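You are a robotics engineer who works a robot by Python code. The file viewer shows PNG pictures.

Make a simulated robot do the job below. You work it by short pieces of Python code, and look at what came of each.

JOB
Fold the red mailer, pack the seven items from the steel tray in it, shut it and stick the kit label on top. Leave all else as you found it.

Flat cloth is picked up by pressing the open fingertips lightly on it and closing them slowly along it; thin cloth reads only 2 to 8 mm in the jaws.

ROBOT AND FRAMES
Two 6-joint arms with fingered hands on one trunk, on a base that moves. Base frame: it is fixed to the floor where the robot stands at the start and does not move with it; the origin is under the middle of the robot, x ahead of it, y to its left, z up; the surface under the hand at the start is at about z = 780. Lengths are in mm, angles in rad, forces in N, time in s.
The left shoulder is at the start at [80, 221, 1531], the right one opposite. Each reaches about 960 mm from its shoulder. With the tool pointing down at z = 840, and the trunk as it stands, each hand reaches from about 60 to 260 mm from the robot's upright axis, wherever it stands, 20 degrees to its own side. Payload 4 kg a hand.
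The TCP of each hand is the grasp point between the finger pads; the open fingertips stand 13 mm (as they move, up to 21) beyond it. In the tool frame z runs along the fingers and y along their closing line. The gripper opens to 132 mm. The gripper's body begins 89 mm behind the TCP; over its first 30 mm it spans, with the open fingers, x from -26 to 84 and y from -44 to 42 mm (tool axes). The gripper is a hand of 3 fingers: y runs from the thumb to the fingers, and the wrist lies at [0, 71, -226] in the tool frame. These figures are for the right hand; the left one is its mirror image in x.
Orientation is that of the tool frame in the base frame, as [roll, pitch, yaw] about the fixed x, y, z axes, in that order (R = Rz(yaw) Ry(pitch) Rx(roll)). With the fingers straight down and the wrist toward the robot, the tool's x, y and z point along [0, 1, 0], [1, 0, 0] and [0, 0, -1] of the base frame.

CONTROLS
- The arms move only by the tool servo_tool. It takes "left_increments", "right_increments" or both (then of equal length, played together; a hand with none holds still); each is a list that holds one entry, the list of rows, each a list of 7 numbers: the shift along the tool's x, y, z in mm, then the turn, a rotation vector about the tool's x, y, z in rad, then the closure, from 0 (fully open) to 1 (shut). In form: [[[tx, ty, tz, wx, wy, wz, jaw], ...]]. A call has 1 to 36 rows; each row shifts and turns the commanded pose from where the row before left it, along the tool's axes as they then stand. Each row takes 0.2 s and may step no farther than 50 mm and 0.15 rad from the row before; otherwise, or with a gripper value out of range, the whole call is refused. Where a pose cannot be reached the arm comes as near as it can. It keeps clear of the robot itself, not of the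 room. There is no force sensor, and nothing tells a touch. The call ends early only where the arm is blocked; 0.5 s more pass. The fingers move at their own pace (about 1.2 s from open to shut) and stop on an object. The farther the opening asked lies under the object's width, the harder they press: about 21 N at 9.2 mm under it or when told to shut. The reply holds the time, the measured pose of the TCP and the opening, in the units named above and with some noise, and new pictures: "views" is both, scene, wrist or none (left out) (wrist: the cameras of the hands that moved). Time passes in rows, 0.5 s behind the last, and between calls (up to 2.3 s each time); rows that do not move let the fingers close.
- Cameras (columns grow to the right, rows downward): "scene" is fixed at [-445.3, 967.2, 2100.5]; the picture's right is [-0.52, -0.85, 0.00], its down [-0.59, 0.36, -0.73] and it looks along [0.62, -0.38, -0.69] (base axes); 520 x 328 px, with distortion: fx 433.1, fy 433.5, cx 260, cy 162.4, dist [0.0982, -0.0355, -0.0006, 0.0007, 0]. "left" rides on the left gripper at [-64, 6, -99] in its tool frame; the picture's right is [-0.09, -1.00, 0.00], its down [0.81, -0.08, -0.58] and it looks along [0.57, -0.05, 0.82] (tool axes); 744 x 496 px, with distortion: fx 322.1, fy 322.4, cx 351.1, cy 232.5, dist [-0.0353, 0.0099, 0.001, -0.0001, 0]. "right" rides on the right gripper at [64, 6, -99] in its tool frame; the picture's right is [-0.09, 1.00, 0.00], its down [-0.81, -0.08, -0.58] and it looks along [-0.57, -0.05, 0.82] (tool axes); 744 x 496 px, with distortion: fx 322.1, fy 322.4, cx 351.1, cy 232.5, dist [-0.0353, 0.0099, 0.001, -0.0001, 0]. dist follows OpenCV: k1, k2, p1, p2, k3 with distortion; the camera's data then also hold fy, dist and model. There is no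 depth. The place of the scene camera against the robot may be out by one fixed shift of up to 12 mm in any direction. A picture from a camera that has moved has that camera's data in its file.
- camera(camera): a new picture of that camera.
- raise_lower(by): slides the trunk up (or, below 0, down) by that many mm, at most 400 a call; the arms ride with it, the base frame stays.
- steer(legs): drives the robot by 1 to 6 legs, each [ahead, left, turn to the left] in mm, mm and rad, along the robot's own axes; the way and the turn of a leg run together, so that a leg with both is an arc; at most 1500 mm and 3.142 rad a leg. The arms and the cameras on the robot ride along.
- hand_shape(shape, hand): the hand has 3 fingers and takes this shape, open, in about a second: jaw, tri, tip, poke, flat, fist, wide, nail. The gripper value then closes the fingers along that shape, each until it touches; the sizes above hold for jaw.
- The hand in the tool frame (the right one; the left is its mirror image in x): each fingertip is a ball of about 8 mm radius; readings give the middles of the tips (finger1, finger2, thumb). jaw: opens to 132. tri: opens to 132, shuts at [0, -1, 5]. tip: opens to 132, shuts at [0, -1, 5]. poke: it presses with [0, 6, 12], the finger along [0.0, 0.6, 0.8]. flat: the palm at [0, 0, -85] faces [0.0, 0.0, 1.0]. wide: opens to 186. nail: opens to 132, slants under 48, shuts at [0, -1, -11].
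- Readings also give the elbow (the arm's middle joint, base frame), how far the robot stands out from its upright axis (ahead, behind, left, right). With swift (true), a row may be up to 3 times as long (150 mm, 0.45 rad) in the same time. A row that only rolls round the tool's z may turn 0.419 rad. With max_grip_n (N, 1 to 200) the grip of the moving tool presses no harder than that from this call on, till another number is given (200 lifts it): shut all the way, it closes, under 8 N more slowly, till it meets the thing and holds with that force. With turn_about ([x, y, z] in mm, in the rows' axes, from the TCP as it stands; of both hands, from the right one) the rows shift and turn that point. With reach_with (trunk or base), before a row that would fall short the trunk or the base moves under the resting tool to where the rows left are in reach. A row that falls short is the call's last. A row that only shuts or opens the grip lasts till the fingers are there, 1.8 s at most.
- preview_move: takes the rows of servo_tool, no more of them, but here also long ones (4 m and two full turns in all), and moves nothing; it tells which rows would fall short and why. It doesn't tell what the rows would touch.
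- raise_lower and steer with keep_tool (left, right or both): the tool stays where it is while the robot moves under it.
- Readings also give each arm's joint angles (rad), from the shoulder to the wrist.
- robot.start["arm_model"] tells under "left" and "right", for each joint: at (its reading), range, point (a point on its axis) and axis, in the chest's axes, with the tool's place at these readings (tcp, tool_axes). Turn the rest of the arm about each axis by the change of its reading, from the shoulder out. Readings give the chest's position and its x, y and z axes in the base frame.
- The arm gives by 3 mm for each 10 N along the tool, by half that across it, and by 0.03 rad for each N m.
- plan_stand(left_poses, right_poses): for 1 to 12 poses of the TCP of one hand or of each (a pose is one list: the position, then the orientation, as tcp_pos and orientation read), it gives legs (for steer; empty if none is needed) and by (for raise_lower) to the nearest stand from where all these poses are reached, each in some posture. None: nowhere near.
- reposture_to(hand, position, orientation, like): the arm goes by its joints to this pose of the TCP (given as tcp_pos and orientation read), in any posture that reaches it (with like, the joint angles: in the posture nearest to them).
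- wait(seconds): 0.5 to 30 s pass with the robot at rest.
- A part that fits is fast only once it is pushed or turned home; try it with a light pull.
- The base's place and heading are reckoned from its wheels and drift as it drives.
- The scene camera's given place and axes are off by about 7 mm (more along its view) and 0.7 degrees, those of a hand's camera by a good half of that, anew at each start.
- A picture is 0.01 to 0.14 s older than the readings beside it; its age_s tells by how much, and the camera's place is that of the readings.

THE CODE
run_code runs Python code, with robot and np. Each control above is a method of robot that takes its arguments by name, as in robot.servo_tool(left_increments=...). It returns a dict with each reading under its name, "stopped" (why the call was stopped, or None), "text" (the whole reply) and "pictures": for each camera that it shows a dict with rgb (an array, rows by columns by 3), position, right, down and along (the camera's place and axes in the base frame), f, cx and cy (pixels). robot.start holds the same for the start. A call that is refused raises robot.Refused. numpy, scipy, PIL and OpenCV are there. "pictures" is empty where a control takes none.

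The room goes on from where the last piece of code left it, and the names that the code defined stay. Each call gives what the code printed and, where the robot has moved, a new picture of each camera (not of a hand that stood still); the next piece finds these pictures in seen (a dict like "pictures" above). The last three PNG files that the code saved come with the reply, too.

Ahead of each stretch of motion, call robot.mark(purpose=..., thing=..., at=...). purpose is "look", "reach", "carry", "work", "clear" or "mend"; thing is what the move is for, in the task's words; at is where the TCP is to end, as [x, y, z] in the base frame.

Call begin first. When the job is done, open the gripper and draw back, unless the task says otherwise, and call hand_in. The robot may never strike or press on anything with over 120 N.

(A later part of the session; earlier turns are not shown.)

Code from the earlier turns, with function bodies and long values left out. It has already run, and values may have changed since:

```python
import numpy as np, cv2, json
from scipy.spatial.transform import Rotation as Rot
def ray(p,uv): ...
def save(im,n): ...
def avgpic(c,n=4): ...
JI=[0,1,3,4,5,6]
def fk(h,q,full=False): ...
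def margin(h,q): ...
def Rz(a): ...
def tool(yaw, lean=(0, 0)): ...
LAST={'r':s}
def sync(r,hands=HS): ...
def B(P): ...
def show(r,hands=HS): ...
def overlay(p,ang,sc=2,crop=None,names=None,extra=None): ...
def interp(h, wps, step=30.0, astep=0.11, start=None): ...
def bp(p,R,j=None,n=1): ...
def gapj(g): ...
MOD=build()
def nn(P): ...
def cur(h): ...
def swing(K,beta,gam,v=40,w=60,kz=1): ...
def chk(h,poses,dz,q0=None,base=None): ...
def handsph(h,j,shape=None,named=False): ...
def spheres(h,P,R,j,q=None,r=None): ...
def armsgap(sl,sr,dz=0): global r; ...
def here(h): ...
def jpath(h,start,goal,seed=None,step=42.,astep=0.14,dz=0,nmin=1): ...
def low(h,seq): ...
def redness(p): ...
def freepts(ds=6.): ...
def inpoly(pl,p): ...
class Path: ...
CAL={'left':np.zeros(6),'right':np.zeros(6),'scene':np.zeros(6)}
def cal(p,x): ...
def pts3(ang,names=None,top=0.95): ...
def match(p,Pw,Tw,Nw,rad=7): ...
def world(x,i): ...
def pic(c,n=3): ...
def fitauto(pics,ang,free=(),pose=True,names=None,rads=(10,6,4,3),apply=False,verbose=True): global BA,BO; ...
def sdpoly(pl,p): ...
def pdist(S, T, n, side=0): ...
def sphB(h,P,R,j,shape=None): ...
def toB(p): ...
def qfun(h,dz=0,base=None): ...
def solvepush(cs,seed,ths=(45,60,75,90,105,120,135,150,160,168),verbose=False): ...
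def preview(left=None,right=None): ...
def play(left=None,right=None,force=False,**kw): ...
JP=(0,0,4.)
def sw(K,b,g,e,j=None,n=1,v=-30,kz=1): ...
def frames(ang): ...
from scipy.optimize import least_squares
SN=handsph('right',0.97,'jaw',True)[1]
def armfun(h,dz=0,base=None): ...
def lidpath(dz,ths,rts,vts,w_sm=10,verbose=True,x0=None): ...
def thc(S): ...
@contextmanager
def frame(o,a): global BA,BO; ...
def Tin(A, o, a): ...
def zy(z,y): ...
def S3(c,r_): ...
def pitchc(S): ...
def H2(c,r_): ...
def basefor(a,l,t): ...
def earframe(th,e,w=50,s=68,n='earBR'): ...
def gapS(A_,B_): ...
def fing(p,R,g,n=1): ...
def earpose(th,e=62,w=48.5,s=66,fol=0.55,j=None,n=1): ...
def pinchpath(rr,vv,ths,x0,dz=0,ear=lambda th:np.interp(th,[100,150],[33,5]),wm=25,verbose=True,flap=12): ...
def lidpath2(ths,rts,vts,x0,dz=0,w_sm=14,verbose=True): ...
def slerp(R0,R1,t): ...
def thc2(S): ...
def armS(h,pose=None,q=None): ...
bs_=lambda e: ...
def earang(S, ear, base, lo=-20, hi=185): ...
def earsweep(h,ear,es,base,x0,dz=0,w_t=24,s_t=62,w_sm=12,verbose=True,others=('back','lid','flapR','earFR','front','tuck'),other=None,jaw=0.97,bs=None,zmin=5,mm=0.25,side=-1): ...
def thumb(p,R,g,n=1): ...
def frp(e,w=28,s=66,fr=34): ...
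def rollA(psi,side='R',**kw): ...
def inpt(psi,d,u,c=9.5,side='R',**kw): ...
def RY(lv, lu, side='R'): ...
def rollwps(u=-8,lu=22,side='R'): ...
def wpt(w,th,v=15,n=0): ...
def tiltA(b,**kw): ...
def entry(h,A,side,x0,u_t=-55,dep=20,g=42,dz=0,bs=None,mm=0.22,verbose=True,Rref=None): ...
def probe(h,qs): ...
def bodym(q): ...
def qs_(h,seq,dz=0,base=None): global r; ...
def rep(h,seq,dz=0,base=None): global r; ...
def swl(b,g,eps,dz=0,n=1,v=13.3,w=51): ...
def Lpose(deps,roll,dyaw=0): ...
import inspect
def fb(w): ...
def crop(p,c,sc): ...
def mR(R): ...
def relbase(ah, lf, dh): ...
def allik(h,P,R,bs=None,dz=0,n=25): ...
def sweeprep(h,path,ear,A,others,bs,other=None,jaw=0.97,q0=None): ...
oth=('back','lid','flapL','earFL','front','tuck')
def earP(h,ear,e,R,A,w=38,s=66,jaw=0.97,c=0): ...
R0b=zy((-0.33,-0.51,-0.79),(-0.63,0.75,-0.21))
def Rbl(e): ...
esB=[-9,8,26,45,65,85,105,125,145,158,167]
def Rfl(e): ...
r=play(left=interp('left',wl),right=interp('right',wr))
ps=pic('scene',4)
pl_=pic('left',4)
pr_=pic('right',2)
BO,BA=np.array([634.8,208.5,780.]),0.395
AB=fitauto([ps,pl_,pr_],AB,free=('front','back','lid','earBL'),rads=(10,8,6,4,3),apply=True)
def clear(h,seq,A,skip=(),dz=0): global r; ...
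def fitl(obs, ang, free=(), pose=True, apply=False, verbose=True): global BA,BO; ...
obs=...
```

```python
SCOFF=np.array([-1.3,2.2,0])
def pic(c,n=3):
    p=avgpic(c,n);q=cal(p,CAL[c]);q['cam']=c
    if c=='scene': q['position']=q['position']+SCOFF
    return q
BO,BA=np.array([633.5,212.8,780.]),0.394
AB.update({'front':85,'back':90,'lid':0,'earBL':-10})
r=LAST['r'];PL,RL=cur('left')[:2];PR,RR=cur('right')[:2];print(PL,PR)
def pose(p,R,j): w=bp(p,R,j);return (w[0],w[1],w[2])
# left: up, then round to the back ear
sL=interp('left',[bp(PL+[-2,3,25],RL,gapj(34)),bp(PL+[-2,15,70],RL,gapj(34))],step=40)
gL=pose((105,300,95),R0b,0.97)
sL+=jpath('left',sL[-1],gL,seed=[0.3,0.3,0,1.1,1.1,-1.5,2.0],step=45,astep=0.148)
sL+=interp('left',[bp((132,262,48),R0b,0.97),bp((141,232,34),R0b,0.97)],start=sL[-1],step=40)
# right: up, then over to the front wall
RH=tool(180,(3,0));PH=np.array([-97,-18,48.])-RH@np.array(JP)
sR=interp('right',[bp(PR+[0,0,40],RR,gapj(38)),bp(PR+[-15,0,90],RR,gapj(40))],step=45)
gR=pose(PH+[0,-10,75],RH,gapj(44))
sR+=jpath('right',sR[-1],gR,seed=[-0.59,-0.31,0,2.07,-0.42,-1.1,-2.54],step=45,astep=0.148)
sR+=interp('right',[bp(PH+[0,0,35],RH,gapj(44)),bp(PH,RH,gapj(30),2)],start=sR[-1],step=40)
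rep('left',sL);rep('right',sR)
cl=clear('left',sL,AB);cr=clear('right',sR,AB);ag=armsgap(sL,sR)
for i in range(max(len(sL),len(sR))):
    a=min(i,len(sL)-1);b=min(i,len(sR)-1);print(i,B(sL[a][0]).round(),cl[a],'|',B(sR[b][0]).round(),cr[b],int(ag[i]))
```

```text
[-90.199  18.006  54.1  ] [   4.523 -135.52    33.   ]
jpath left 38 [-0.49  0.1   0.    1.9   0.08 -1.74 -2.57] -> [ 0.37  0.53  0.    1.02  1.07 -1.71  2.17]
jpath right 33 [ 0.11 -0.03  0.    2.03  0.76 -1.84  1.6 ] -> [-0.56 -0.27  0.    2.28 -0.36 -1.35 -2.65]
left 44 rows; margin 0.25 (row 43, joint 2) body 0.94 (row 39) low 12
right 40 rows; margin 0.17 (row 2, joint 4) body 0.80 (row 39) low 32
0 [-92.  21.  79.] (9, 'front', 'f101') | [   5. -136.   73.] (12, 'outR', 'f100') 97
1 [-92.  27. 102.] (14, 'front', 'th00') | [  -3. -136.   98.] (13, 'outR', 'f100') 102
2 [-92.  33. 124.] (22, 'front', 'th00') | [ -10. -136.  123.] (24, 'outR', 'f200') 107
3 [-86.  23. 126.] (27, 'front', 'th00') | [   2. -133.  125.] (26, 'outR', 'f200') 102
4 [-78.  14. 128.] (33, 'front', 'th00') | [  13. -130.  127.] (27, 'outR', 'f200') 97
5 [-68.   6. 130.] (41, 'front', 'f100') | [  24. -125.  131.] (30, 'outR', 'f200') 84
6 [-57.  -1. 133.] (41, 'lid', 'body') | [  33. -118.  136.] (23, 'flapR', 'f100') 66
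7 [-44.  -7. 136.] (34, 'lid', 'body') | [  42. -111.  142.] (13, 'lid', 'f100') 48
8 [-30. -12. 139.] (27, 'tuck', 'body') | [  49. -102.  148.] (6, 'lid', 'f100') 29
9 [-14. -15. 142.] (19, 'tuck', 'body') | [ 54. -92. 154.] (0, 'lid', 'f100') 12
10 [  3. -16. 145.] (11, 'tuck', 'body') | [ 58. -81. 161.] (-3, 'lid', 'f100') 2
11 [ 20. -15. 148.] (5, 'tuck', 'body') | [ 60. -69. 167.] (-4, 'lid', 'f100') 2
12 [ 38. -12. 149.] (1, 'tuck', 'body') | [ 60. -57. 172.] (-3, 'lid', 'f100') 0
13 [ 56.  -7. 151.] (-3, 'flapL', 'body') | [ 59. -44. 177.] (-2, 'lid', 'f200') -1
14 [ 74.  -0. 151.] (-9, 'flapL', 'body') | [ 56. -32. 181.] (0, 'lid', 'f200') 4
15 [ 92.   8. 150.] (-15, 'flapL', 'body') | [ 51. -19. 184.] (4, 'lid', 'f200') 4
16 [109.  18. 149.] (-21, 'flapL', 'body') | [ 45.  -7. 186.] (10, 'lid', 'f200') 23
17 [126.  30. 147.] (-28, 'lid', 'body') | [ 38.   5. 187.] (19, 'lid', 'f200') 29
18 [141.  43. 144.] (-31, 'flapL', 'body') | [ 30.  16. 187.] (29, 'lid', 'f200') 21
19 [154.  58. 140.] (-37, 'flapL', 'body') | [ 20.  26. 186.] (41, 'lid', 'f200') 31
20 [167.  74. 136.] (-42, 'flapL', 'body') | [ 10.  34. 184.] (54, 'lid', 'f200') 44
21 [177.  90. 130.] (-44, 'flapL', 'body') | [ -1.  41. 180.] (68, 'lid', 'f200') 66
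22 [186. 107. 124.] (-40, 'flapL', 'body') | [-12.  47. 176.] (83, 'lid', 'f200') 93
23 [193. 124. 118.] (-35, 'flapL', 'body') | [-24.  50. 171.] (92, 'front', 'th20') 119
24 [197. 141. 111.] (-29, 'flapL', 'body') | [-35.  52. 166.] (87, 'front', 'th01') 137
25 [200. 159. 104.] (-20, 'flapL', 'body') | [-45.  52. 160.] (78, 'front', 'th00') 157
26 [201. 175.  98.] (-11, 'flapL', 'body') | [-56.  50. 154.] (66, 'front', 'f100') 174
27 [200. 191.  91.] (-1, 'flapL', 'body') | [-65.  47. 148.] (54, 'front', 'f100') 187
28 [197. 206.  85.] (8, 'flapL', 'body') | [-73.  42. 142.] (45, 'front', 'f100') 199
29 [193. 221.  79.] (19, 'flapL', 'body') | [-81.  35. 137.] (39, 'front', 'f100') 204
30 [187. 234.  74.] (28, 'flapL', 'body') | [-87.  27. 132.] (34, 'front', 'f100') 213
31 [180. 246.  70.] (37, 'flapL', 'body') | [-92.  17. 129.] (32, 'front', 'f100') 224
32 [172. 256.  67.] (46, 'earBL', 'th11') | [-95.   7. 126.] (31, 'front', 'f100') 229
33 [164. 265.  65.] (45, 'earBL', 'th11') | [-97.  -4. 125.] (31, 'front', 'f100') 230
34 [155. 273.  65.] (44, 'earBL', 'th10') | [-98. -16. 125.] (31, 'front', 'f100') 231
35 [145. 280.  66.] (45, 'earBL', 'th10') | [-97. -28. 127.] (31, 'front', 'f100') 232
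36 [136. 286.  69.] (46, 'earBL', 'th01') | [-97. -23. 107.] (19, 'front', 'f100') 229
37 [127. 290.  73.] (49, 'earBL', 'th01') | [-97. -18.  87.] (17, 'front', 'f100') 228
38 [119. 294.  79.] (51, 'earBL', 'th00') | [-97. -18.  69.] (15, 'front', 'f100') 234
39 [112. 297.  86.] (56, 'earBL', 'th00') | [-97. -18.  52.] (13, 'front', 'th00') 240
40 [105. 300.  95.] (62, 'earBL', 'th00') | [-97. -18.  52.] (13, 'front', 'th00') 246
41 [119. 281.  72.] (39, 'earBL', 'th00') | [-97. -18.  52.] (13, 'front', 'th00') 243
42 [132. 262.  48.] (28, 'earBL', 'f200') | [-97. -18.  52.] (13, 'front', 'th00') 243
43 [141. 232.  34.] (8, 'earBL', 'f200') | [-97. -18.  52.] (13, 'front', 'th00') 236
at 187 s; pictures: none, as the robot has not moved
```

```python
from scipy.interpolate import CubicSpline
from scipy.sparse import lil_matrix
def obsfun(A,skip=(),boxes=()):
    T=frames(A);names=[n for n in MOD if n not in skip and not n.startswith('strip')]
    def d(S):
        out=[pdist(S,T,n) for n in names]
        for c,Rb_,hs in boxes:
            l=np.abs((S[:,:3]-c)@Rb_)-hs;out.append(np.linalg.norm(np.maximum(l,0),axis=1)+np.minimum(l.max(1),0)-S[:,3])
        out.append(S[:,2]-S[:,3]+0.)
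        return np.min(out,axis=0)
    return d
def rows_from_q(h,qs,j0,j1,step,astep,nmin=1,dz=0,jfun=None):
    r=LAST['r'];C=np.array(r['chest axes']).T;c=np.array(r['chest position'])+[0,0,dz]
    cs=CubicSpline(np.linspace(0,1,len(qs)),qs,bc_type='natural');fs=np.linspace(0,1,240)
    def F(f):
        q=np.zeros(7);q[JI]=cs(f);P,R=fk(h,q);U,_,V=np.linalg.svd(C@R);return C@P+c,U@V
    ps=[F(f) for f in fs]
    d=np.r_[0,np.cumsum([max(np.linalg.norm(a[0]-b[0])/step,np.linalg.norm(Rot.from_matrix(a[1].T@b[1]).as_rotvec())/astep) for a,b in zip(ps,ps[1:])])]
    n=max(nmin,int(np.ceil(d[-1])));out=[]
    for i in range(1,n+1):
        f=np.interp(d[-1]*i/n,d,fs);out.append(F(f)+((j0+(j1-j0)*i/n) if jfun is None else jfun(i/n),))
    return out
def route(h,start,goal,seed,obst,N=9,cm=25,other=None,step=45,astep=0.145,q0=None,via=None,nmin=1,dz=0,mm=0.22,jfun=None,held=None):
    f,inv=armfun(h,dz);s=toB(start);g=toB(goal)
    qa,e0=inv(s[0],s[1],LAST['r'][h+'_joint angles'] if q0 is None else q0);qb,e1=inv(g[0],g[1],qa if seed is None else seed)
    assert e0<3e-3 and e1<3e-3,(e0,e1,qa,qb)
    qa,qb=qa[JI],qb[JI];X=np.linspace(qa,qb,N+2)
    def SS(q,j):
        P,R,qq,FA=f(q);S=np.r_[sphB(h,P,R,j,'jaw'),FA]
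        if held is not None: S=np.r_[S,np.c_[P+held[:,:3]@R.T,held[:,3]]]
        return P,R,qq,S
    js=np.linspace(start[2],goal[2],N+2) if jfun is None else [jfun(x) for x in np.linspace(0,1,N+2)]
    ca=obst(SS(qa,js[0])[3]);cb=obst(SS(qb,js[-1])[3])
    if via is not None:
        Ps=CubicSpline(np.linspace(0,1,len(via)+2),np.array([s[0]]+list(via)+[g[0]],float),bc_type='natural')(np.linspace(0,1,N+2))
        for i in range(1,N+1):
            x0=X[i].copy();X[i]=least_squares(lambda x:np.r_[f(x)[0]-Ps[i],(x-x0)*[20,20,20,60,60,100]],x0).x
    cache={}
    def knot(i,q):
        k=(i,q.tobytes())
        if k not in cache:
            P,R,qq,S=SS(q,js[i]);m=margin(h,qq);m[2]=min(m[2],qq[3]-0.35)
            need=np.minimum(cm,np.minimum(ca+cm*0.7*i,cb+cm*0.7*(N+1-i)))
            o=[np.minimum(0,obst(S)-need)*2.5,np.minimum(0,m-mm)*300,[min(0,bodym(qq)-0.15)*300]]
            if other is not None: o.append(np.minimum(0,gapS(S,other(i/(N+1))).min(1)-35)*2)
            cache[k]=(P,np.concatenate(o))
        return cache[k]
    def res(x):
        Q=np.vstack([qa,x.reshape(N,6),qb]);K=[knot(i,Q[i]) for i in range(N+2)];P=np.array([k[0] for k in K])
        return np.concatenate([k[1] for k in K[1:-1]]+[(np.diff(Q,axis=0)*60).ravel(),(np.diff(P,axis=0)*0.5).ravel(),(np.diff(P,2,axis=0)*0.5).ravel(),(np.diff(Q,2,axis=0)*80).ravel()])
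    so=least_squares(res,X[1:-1].ravel(),max_nfev=30)
    Q=np.vstack([qa,so.x.reshape(N,6),qb]);out=rows_from_q(h,Q,start[2],goal[2],step,astep,nmin,dz,jfun);out[-1]=(np.array(goal[0],float),goal[1],goal[2])
    return out
import time;t0=time.time()
ob=obsfun(AB)
sL=interp('left',[bp(PL+[-2,3,25],RL,gapj(34)),bp(PL+[-2,12,60],RL,gapj(34))],step=40)
sL+=route('left',sL[-1],pose((139,250,42),R0b,0.97),[0.3,0.3,0,1.1,1.1,-1.5,2.0],ob,N=11,via=[(-70,130,135),(-20,240,130),(60,295,105)])
print(time.time()-t0)
def seqS(h,seq):
    global r
    r=LAST['r'];ck=chk(h,seq,0);f,_=armfun(h,0);SS=[np.r_[sphB(h,*toB(p),'jaw'),f(c[2][JI])[3]] for p,c in zip(seq,ck)]
    return lambda x:SS[int(round(x*(len(SS)-1)))]
sR=interp('right',[bp(PR+[0,0,40],RR,gapj(38)),bp(PR+[-5,0,80],RR,gapj(40))],step=45)
sR+=route('right',sR[-1],pose(PH+[0,-4,62],RH,gapj(44)),[-0.59,-0.31,0,2.07,-0.42,-1.1,-2.54],ob,N=9,via=[(-20,-130,140),(-60,-80,140)],other=seqS('left',sL[2:35]))
sR+=interp('right',[bp(PH+[0,0,28],RH,gapj(44)),bp(PH,RH,gapj(30),2)],start=sR[-1],step=40)
def both(sL,sR,A):
    rep('left',sL);rep('right',sR)
    cl=clear('left',sL,A);cr=clear('right',sR,A);ag=armsgap(sL,sR)
    for i in range(max(len(sL),len(sR))):
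        a=min(i,len(sL)-1);b=min(i,len(sR)-1);print(i,B(sL[a][0]).round(),cl[a],'|',B(sR[b][0]).round(),cr[b],int(ag[i]))
both(sL,sR,AB)
```

```text
8.811308145523071
left 41 rows; margin 0.21 (row 30, joint 4) body 0.44 (row 25) low 20
right 39 rows; margin 0.19 (row 1, joint 4) body 0.75 (row 18) low 32
0 [-92.  21.  79.] (9, 'front', 'f101') | [   5. -136.   73.] (12, 'outR', 'f100') 97
1 [-92.  30. 114.] (17, 'front', 'th00') | [  -0. -136.  113.] (18, 'outR', 'f200') 105
2 [-88.  36. 113.] (20, 'front', 'th00') | [  -1. -134.  115.] (20, 'outR', 'f200') 116
3 [-82.  42. 113.] (23, 'front', 'th00') | [  -2. -132.  117.] (21, 'outR', 'f200') 118
4 [-77.  48. 112.] (24, 'front', 'f100') | [  -3. -130.  120.] (23, 'outR', 'f200') 112
5 [-71.  54. 111.] (24, 'front', 'f100') | [  -5. -127.  122.] (25, 'outR', 'f200') 108
6 [-65.  61. 110.] (25, 'front', 'f100') | [  -7. -123.  123.] (26, 'outR', 'f200') 107
7 [-60.  67. 108.] (27, 'front', 'f100') | [  -9. -119.  124.] (28, 'outR', 'f200') 110
8 [-55.  74. 106.] (30, 'front', 'f100') | [ -12. -115.  124.] (30, 'outR', 'f200') 117
9 [-49.  81. 104.] (34, 'front', 'f100') | [ -14. -111.  125.] (31, 'stripR', 'th00') 127
10 [-43.  88. 102.] (39, 'front', 'f100') | [ -17. -106.  126.] (32, 'stripR', 'th00') 138
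11 [-38.  95.  99.] (46, 'front', 'f100') | [ -21. -102.  127.] (32, 'front', 'th20') 148
12 [-32. 102.  97.] (53, 'front', 'f100') | [-24. -97. 127.] (29, 'front', 'th20') 156
13 [-26. 110.  94.] (51, 'earFL', 'th20') | [-27. -92. 128.] (26, 'front', 'th20') 160
14 [-20. 118.  91.] (48, 'earFL', 'th21') | [-31. -88. 128.] (25, 'front', 'th20') 157
15 [-14. 126.  89.] (45, 'earFL', 'th22') | [-34. -83. 129.] (24, 'front', 'th20') 157
16 [ -8. 134.  86.] (42, 'earFL', 'th22') | [-38. -79. 129.] (24, 'front', 'th20') 159
17 [ -2. 143.  83.] (39, 'earFL', 'body') | [-42. -74. 129.] (25, 'front', 'th20') 164
18 [  4. 152.  80.] (37, 'earFL', 'body') | [-45. -70. 129.] (26, 'front', 'th20') 171
19 [ 11. 161.  77.] (37, 'earFL', 'body') | [-49. -66. 129.] (28, 'front', 'th12') 181
20 [ 17. 170.  74.] (37, 'earFL', 'body') | [-53. -62. 128.] (30, 'front', 'th12') 193
21 [ 23. 180.  71.] (39, 'earFL', 'body') | [-57. -58. 128.] (32, 'stripR', 'th20') 206
22 [ 30. 189.  68.] (43, 'earBL', 'f200') | [-61. -55. 128.] (35, 'stripR', 'th12') 212
23 [ 36. 199.  65.] (38, 'earBL', 'f100') | [-64. -51. 127.] (38, 'front', 'th10') 217
24 [ 43. 209.  63.] (33, 'earBL', 'f100') | [-68. -48. 127.] (38, 'front', 'th00') 219
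25 [ 49. 219.  60.] (28, 'earBL', 'f100') | [-72. -45. 126.] (33, 'front', 'f100') 221
26 [ 57. 229.  58.] (22, 'earBL', 'f100') | [-75. -42. 125.] (29, 'front', 'f100') 227
27 [ 65. 238.  56.] (19, 'earBL', 'f100') | [-79. -39. 125.] (26, 'front', 'f100') 235
28 [ 73. 248.  54.] (22, 'earBL', 'f100') | [-82. -37. 124.] (25, 'front', 'f100') 246
29 [ 81. 256.  53.] (25, 'earBL', 'th00') | [-85. -34. 123.] (24, 'front', 'f100') 259
30 [ 88. 264.  52.] (23, 'earBL', 'th00') | [-87. -32. 122.] (24, 'front', 'f100') 274
31 [ 96. 270.  51.] (24, 'earBL', 'th00') | [-90. -30. 121.] (24, 'front', 'f100') 281
32 [103. 274.  50.] (24, 'earBL', 'th10') | [-93. -28. 119.] (23, 'front', 'f200') 270
33 [110. 275.  49.] (23, 'earBL', 'th10') | [-95. -26. 117.] (22, 'front', 'f200') 259
34 [116. 275.  49.] (24, 'earBL', 'th10') | [-96. -24. 115.] (22, 'front', 'f200') 248
35 [121. 273.  48.] (25, 'earBL', 'th10') | [-97. -22. 114.] (22, 'front', 'f100') 237
36 [126. 269.  47.] (27, 'earBL', 'th10') | [-97. -18.  80.] (18, 'front', 'f100') 230
37 [130. 265.  46.] (28, 'earBL', 'th00') | [-97. -18.  66.] (15, 'front', 'f100') 232
38 [134. 260.  45.] (28, 'earBL', 'th00') | [-97. -18.  52.] (13, 'front', 'th00') 236
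39 [137. 256.  43.] (25, 'earBL', 'f200') | [-97. -18.  52.] (13, 'front', 'th00') 239
40 [139. 250.  42.] (19, 'earBL', 'f200') | [-97. -18.  52.] (13, 'front', 'th00') 243
at 187 s; pictures: none, as the robot has not moved
```

```python
robot.mark(purpose='reach',thing='front wall and back-left ear of the red mailer',at=sL[35][0].round().tolist())
r=play(left=sL[:36],right=sR[:36])
ps=pic('scene',4);pl_=pic('left',2);pr_=pic('right',2)
A23=fitauto([ps],AB,free=('front','earBL','lid'),rads=(8,6,4,3))
A23=fitauto([pl_,pr_],AB,free=('front','earBL','lid'),rads=(12,8,6,4,3))
save(overlay(pl_,AB,2),'l.png');save(overlay(pr_,AB,2),'r.png');save(overlay(ps,AB,5,crop=(200,80,340,245)),'s.png')
```

```text
left rows 36 min margin 0.21 at 30 end 0.28 q [ 0.33  0.42  0.    1.07  1.15 -1.72  1.43]
right rows 36 min margin 0.19 at 1 end 0.33 q [-0.58 -0.27  0.    2.24 -0.38 -1.32 -2.62]
t 195.2 stopped None chest [171.4, 86.6, 1390.5] base [171.3, 84.8, 0.368]
left box [121.  273.2  46.3] err [-0.3  0.3 -1.7] rerr [-0.002 -0.004 -0.004] gap 8.1 marg [1.53 1.55 1.06 1.71 0.28 1.57]
   tips tool [[-12.0, 12.1, 4.2], [11.7, 12.1, 4.9], [0.7, -12.8, 3.9]] box [[131.9, 283.2, 36.9], [108.3, 280.3, 36.6], [121.8, 260.0, 48.7]]
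right box [-96.7 -21.1 115.9] err [0.5 0.9 1.9] rerr [ 0.001 -0.004  0.001] gap 43.5 marg [1.28 0.87 0.31 2.48 0.69 0.39]
   tips tool [[12.4, 30.7, 5.8], [-12.3, 29.4, 4.7], [-0.6, -30.1, 3.9]] box [[-127.0, -33.5, 108.4], [-125.8, -8.8, 109.5], [-66.4, -20.5, 113.7]]
fit BO [632.5 213.3 780. ] BA 0.3898 {'front': 96.0, 'earBL': -9.9, 'lid': 0.4} n [230] med 0.02
fit BO [637.9 214.5 780. ] BA 0.4144 {'front': 82.9, 'earBL': -15.1, 'lid': 0.4} n [77, 53] med 0.29
at 195 s; pictures: scene, right, left, l.png, r.png, s.png
```

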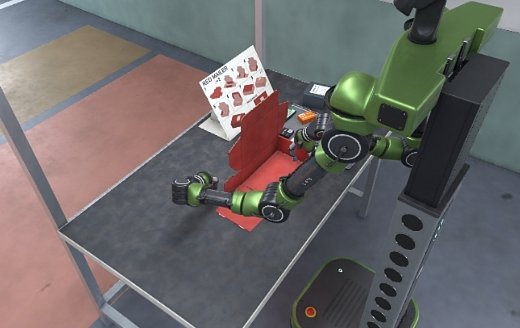

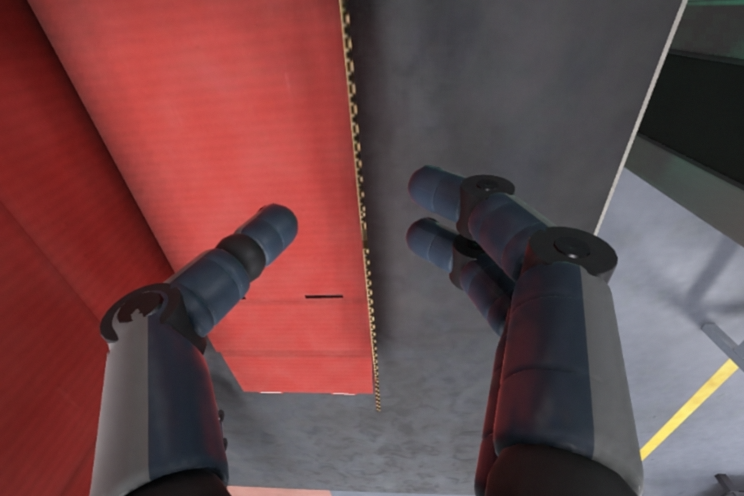

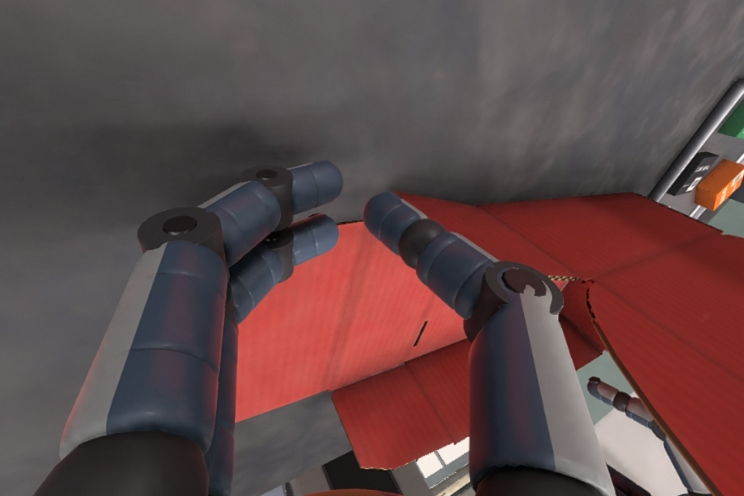

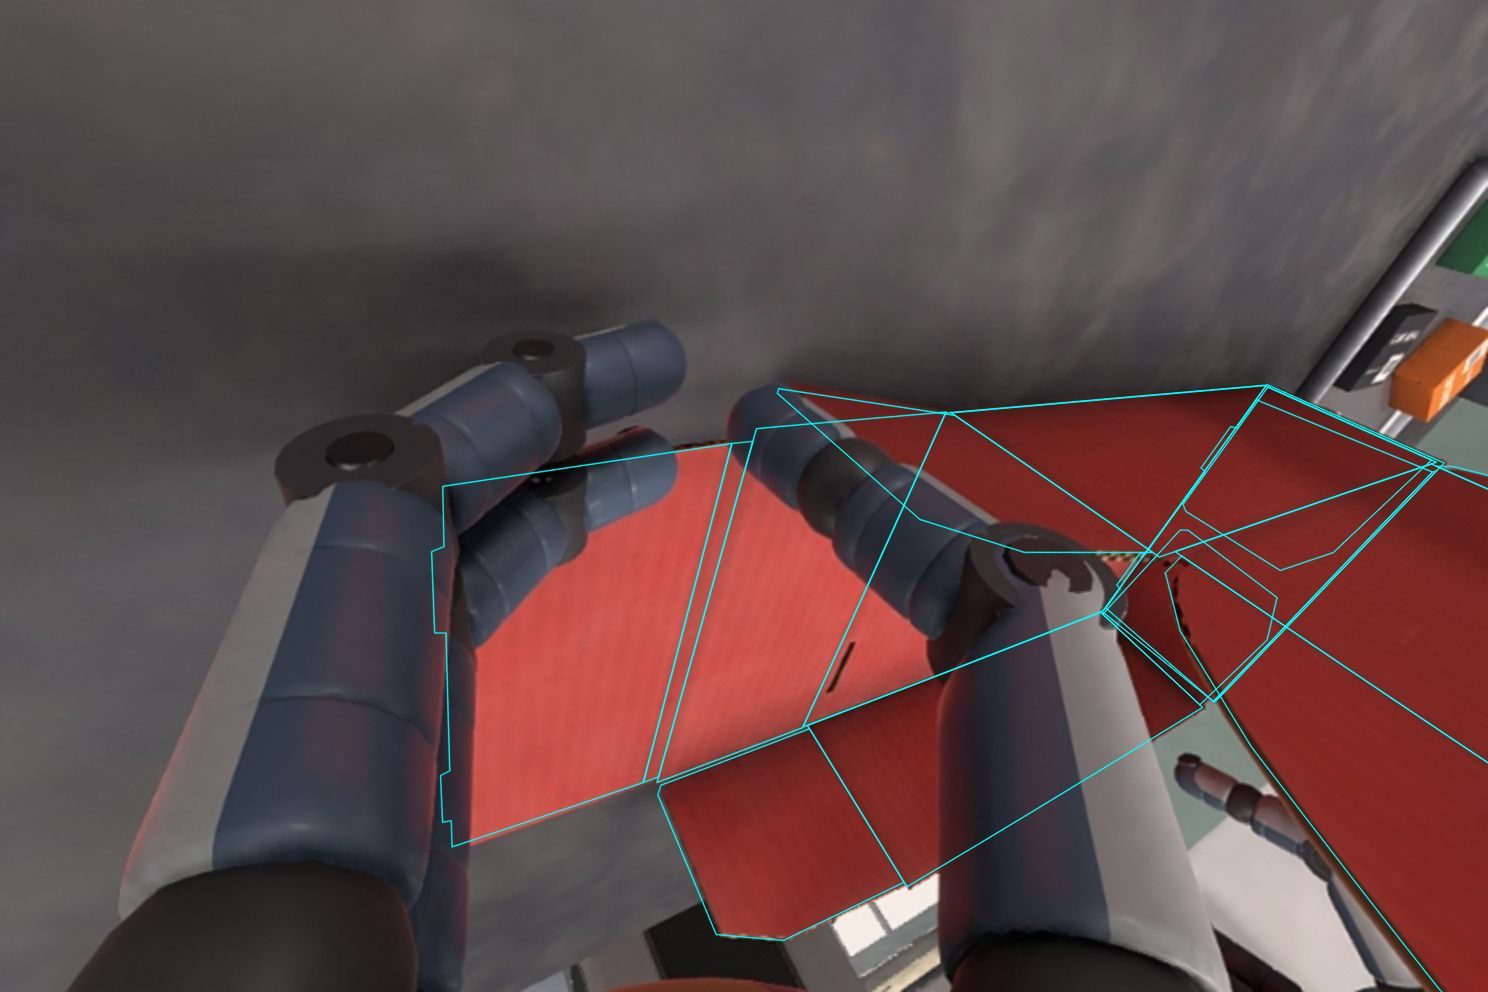

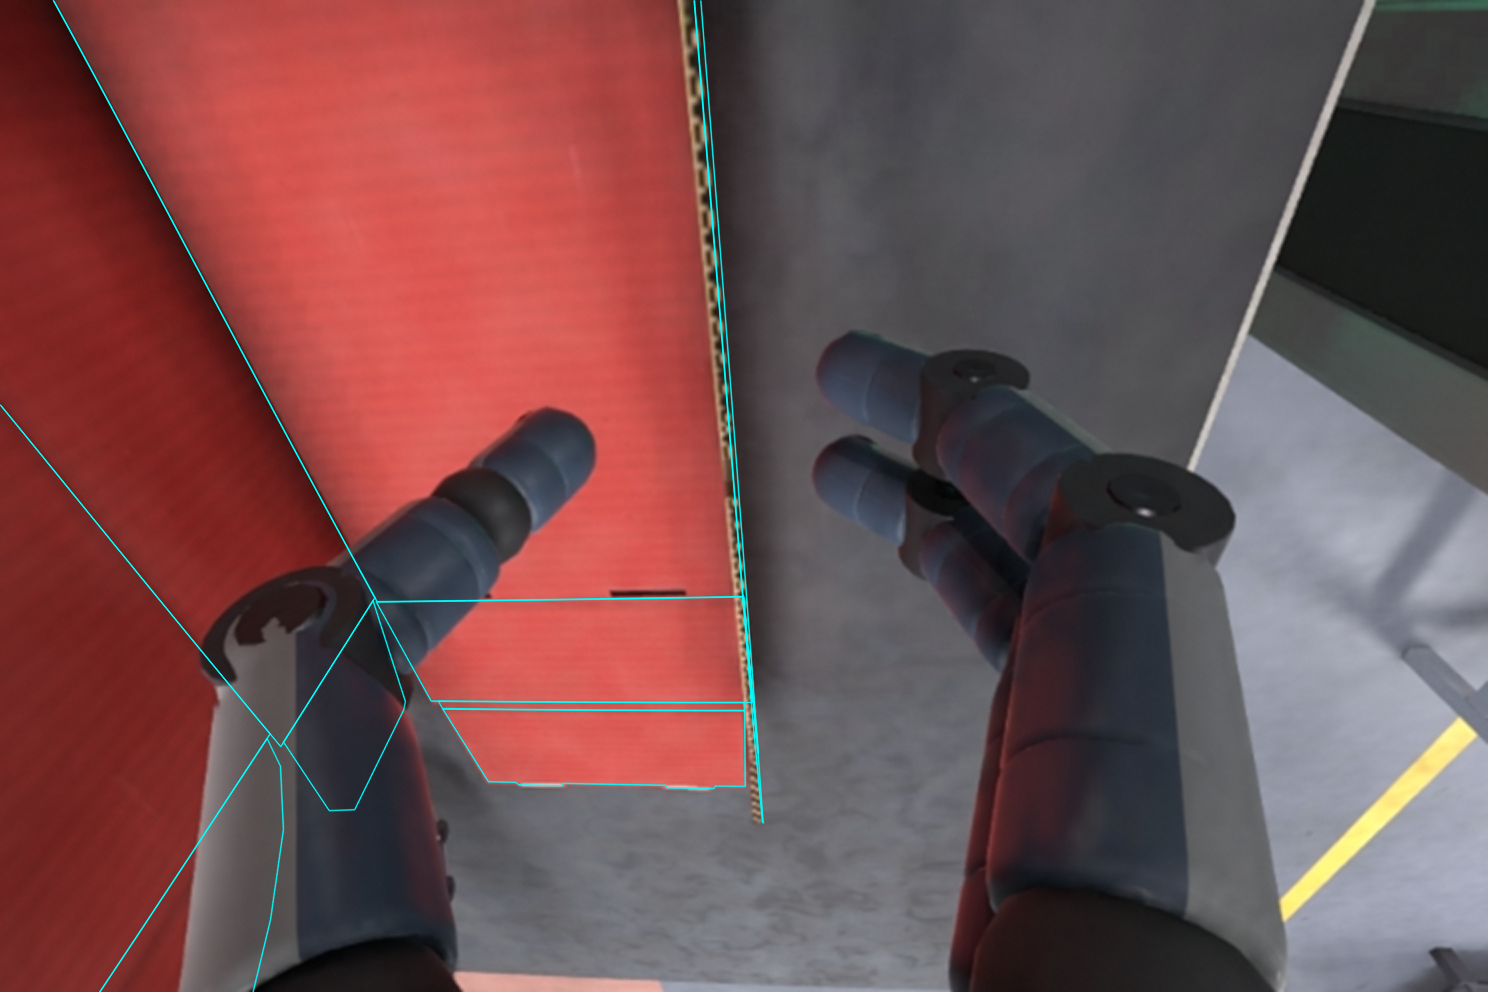

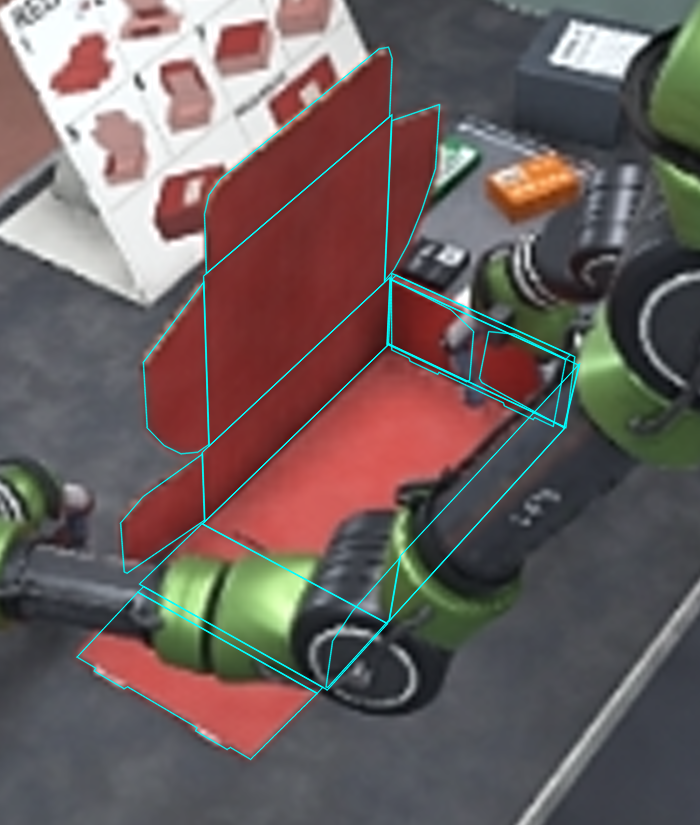

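```python
PH=np.array([-96,-18,48.])-RH@np.array(JP)
sR=interp('right',[bp(PH+[0,0,28],RH,gapj(40)),bp(PH,RH,gapj(14),2),bp(PH,RH,1.0,1)],step=40)
sL2=sL[36:]+interp('left',[bp((142,222,33),R0b,0.97)],start=sL[-1])
sR+=[sR[-1]]*(len(sL2)-len(sR))+interp('right',[bp(PH,RH,1.0,2),bp(PH+[0,0,-6],RH,1.0,1)],start=sR[-1])
rep('left',sL2);rep('right',sR);print(clear('left',sL2,AB))
robot.mark(purpose='reach',thing='front wall and back-left ear of the red mailer',at=sL2[-1][0].round().tolist())
r=play(left=sL2,right=sR)
AB['front']=86
pBL=[(earP('left','earBL',e,Rbl(e),AB,w=np.interp(e,[-9,40,150],[26,28,42]),s=np.interp(e,[-9,60,140,167],[70,66,68,74])),Rbl(e)) for e in esB]
pl_=pic('left',2);pr_=pic('right',2)
save(overlay(pl_,AB,2),'l.png');save(overlay(pr_,AB,2),'r.png')
```

```text
left 6 rows; margin 0.25 (row 5, joint 2) body 0.93 (row 0) low 11
right 9 rows; margin 0.42 (row 0, joint 2) body 0.80 (row 8) low 32
[(27, 'earBL', 'th10'), (28, 'earBL', 'th00'), (28, 'earBL', 'th00'), (25, 'earBL', 'f200'), (19, 'earBL', 'f200'), (6, 'earBL', 'f201')]
left rows 6 min margin 0.32 at 0 end 0.51 q [ 0.22  0.69  0.    0.55  1.1  -1.43  1.96]
right rows 9 min margin 0.42 at 0 end 0.48 q [-0.59 -0.3   0.    2.06 -0.41 -1.13 -2.52]
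t 198.3 stopped None chest [171.6, 86.4, 1390.6] base [171.4, 84.8, 0.368]
left box [141.4 221.9  33.5] err [-0.6 -0.1  0.5] rerr [ 0.005 -0.004 -0.002] gap 3.2 marg [1.65 1.53 0.62 1.77 0.55 0.99]
   tips tool [[-11.5, 10.6, 5.6], [12.0, 10.1, 7.2], [0.2, -11.0, 4.8]] box [[141.0, 231.9, 20.2], [124.3, 220.6, 32.3], [146.6, 211.2, 32.2]]
right box [-96.9 -16.6  48.9] err [-0.7  1.4  2.9] rerr [ 0.001 -0.004 -0.001] gap 2.2 marg [1.26 0.84 0.49 2.43 0.87 0.49]
   tips tool [[11.8, 6.1, 3.3], [-11.7, 5.6, 4.7], [-0.1, -8.7, 3.2]] box [[-102.8, -28.4, 45.3], [-102.2, -4.9, 43.9], [-88.0, -16.5, 46.2]]
at 198 s; pictures: scene, right, left, l.png, r.png
```

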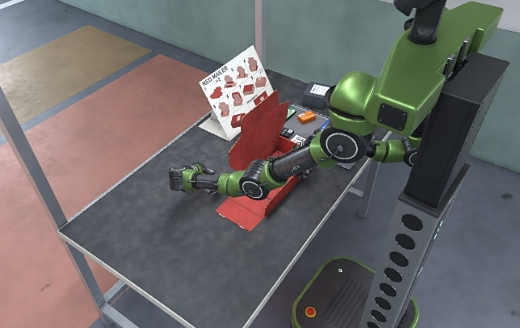

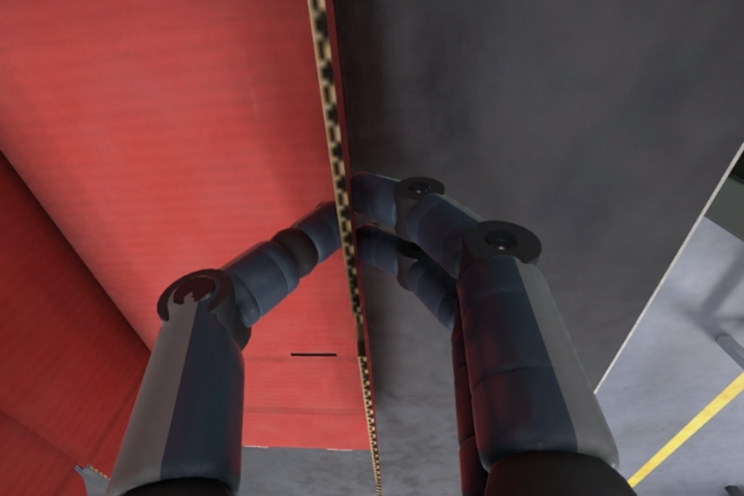

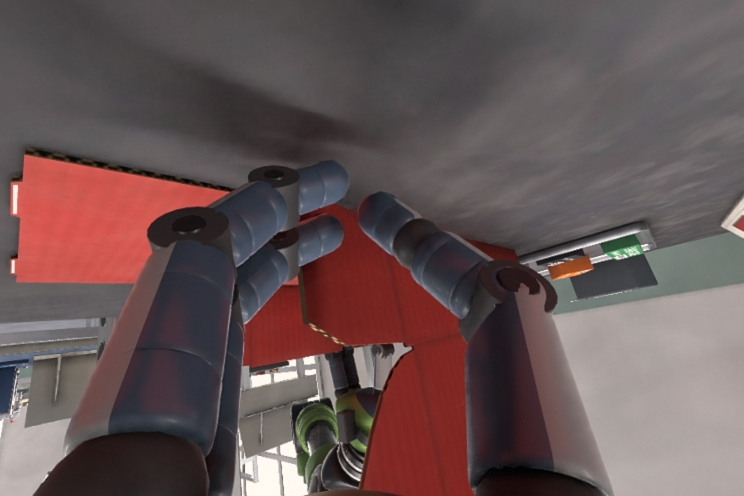

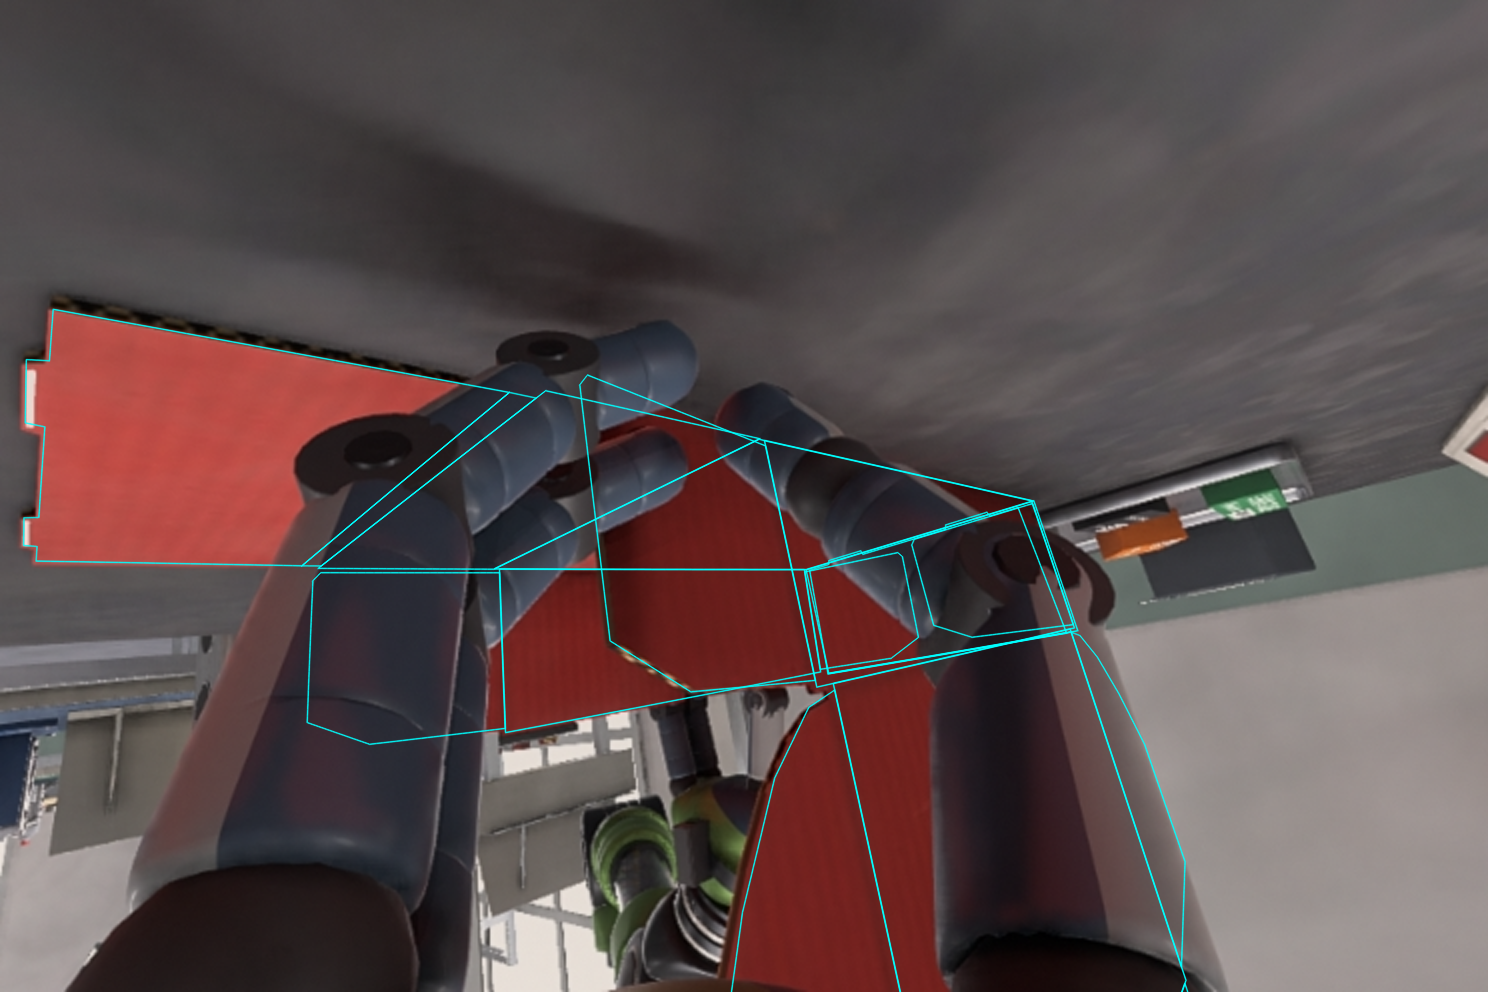

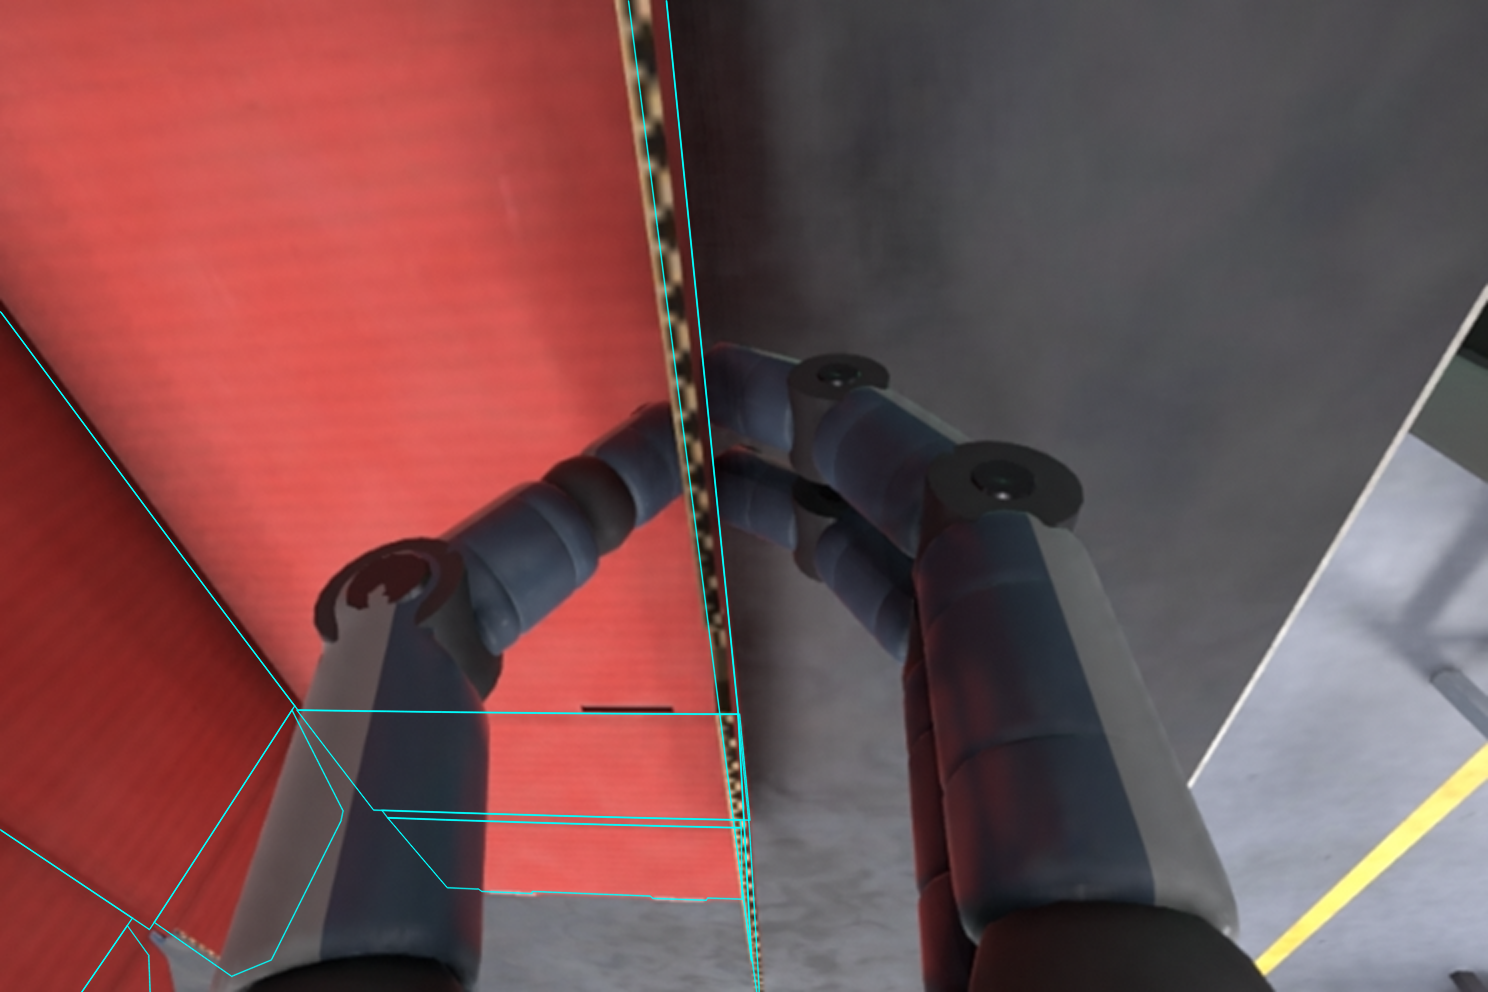

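```python
pB=[(np.array(p)+[0,dv,0],R) for (p,R),dv in zip(pBL,[0,-7,-7,-4,0,0,0,0,0,0,0])]
SRh=armS('right')
sweeprep('left',pB,'earBL',AB,oth,None,SRh,q0=LAST['r']['left_joint angles'])
sL=interp('left',[bp(p,R,0.97) for p,R in pB],step=30,astep=0.14)
sR=interp('right',[bp(PH+[0,0,-10],RH,1.0,1)])
rep('left',sL)
robot.mark(purpose='work',thing='back-left ear of the red mailer',at=sL[-1][0].round().tolist())
r=play(left=sL,right=sR)
ps=pic('scene',4);pl_=pic('left',2);pr_=pic('right',2);A24=dict(AB,earBL=167)
A24=fitauto([ps,pl_,pr_],A24,free=('front','earBL','lid'),rads=(8,6,4,3))
save(overlay(pl_,A24,2),'l.png');save(overlay(pr_,A24,2),'r.png');save(overlay(ps,A24,5,crop=(200,80,340,245)),'s.png')
```

```text
[137. 203.  31.] ear (np.float64(-9.0), 'f210', 41, 88) {} low 9 m 0.33 b 1.28 e0.000 oth 220 [ 0.2  0.6  0.6  1.1 -1.4  2. ]
[110. 204.  32.] ear (np.float64(9.0), 'f210', 42, 85) {} low 9 m 0.53 b 1.13 e0.001 oth 209 [ 0.2  0.5  0.9  1.1 -1.5  2.1]
[ 85. 203.  32.] ear (np.float64(28.0), 'f200', 31, 70) {} low 10 m 0.50 b 1.02 e0.000 oth 205 [ 0.2  0.4  1.   1.1 -1.5  2.1]
[ 60. 195.  34.] ear (np.float64(47.0), 'f200', 30, 76) {} low 12 m 0.50 b 0.86 e0.001 oth 206 [ 0.2  0.2  1.3  1.1 -1.5  2. ]
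[ 40. 181.  37.] ear (np.float64(65.0), 'th10', 55, 51) {} low 16 m 0.54 b 0.76 e0.000 oth 195 [ 0.2  0.1  1.5  1.2 -1.5  1.9]
[ 28. 166.  39.] ear (np.float64(85.0), 'th11', 70, 59) {} low 19 m 0.58 b 0.71 e0.000 oth 171 [ 0.2  0.   1.6  1.2 -1.4  1.7]
[ 21. 143.  41.] ear (np.float64(105.0), 'th11', 74, 70) {} low 22 m 0.66 b 0.74 e0.000 oth 142 [ 0.1 -0.1  1.6  1.3 -1.3  1.5]
[ 26. 114.  44.] ear (np.float64(125.0), 'th10', 65, 77) {} low 22 m 0.75 b 0.87 e0.000 oth 115 [ 0.  -0.1  1.6  1.3 -1.3  1.3]
[39. 91. 46.] ear (np.float64(145.0), 'th00', 46, 76) {} low 23 m 0.82 b 0.98 e0.000 oth 98 [-0.  -0.1  1.6  1.4 -1.2  1.1]
[48. 79. 46.] ear (np.float64(158.0), 'f100', 41, 58) {} low 23 m 0.85 b 1.00 e0.000 oth 93 [-0.  -0.1  1.6  1.4 -1.2  1. ]
[56. 71. 46.] ear (np.float64(167.0), 'f100', 41, 61) {'back': (13, 'f100'), 'flapL': (13, 'cam')} low 23 m 0.87 b 1.02 e0.001 oth 94 [-0.1 -0.1  1.6  1.4 -1.1  1.1]
left 17 rows; margin 0.33 (row 0, joint 2) body 0.71 (row 8) low 9
left rows 17 min margin 0.50 at 3 end 0.87 q [-0.07 -0.08  0.    1.55  1.42 -1.14  1.05]
right rows 1 min margin 0.49 at 0 end 0.49 q [-0.59 -0.3   0.    2.04 -0.42 -1.12 -2.51]
t 203.0 stopped None chest [169.4, 86.0, 1389.3] base [171.4, 84.8, 0.368]
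left box [54.6 68.7 45.8] err [-1.3 -2.4 -0.7] rerr [-0.003 -0.    -0.001] gap 3.8 marg [1.79 1.07 1.   1.44 0.87 1.95]
   tips tool [[-11.8, 9.3, 5.4], [12.0, 10.1, 7.2], [0.2, -11.0, 4.8]] box [[68.3, 76.0, 42.4], [48.8, 70.8, 29.6], [55.7, 57.1, 48.5]]
right box [-96.9 -16.8  48.4] err [-0.7  1.2  6.4] rerr [ 0.003 -0.005 -0.   ] gap 2.1 marg [1.27 0.84 0.49 2.44 0.87 0.49]
   tips tool [[11.8, 6.1, 3.3], [-11.7, 5.6, 4.7], [-0.1, -8.7, 3.2]] box [[-102.8, -28.6, 44.7], [-102.2, -5.1, 43.4], [-88.0, -16.7, 45.7]]
fit BO [633.1 213.7 780. ] BA 0.3903 {'front': 84.7, 'earBL': 165.2, 'lid': 0.6} n [218, 34, 43] med 0.34
at 203 s; pictures: scene, left, l.png, r.png, s.png
```

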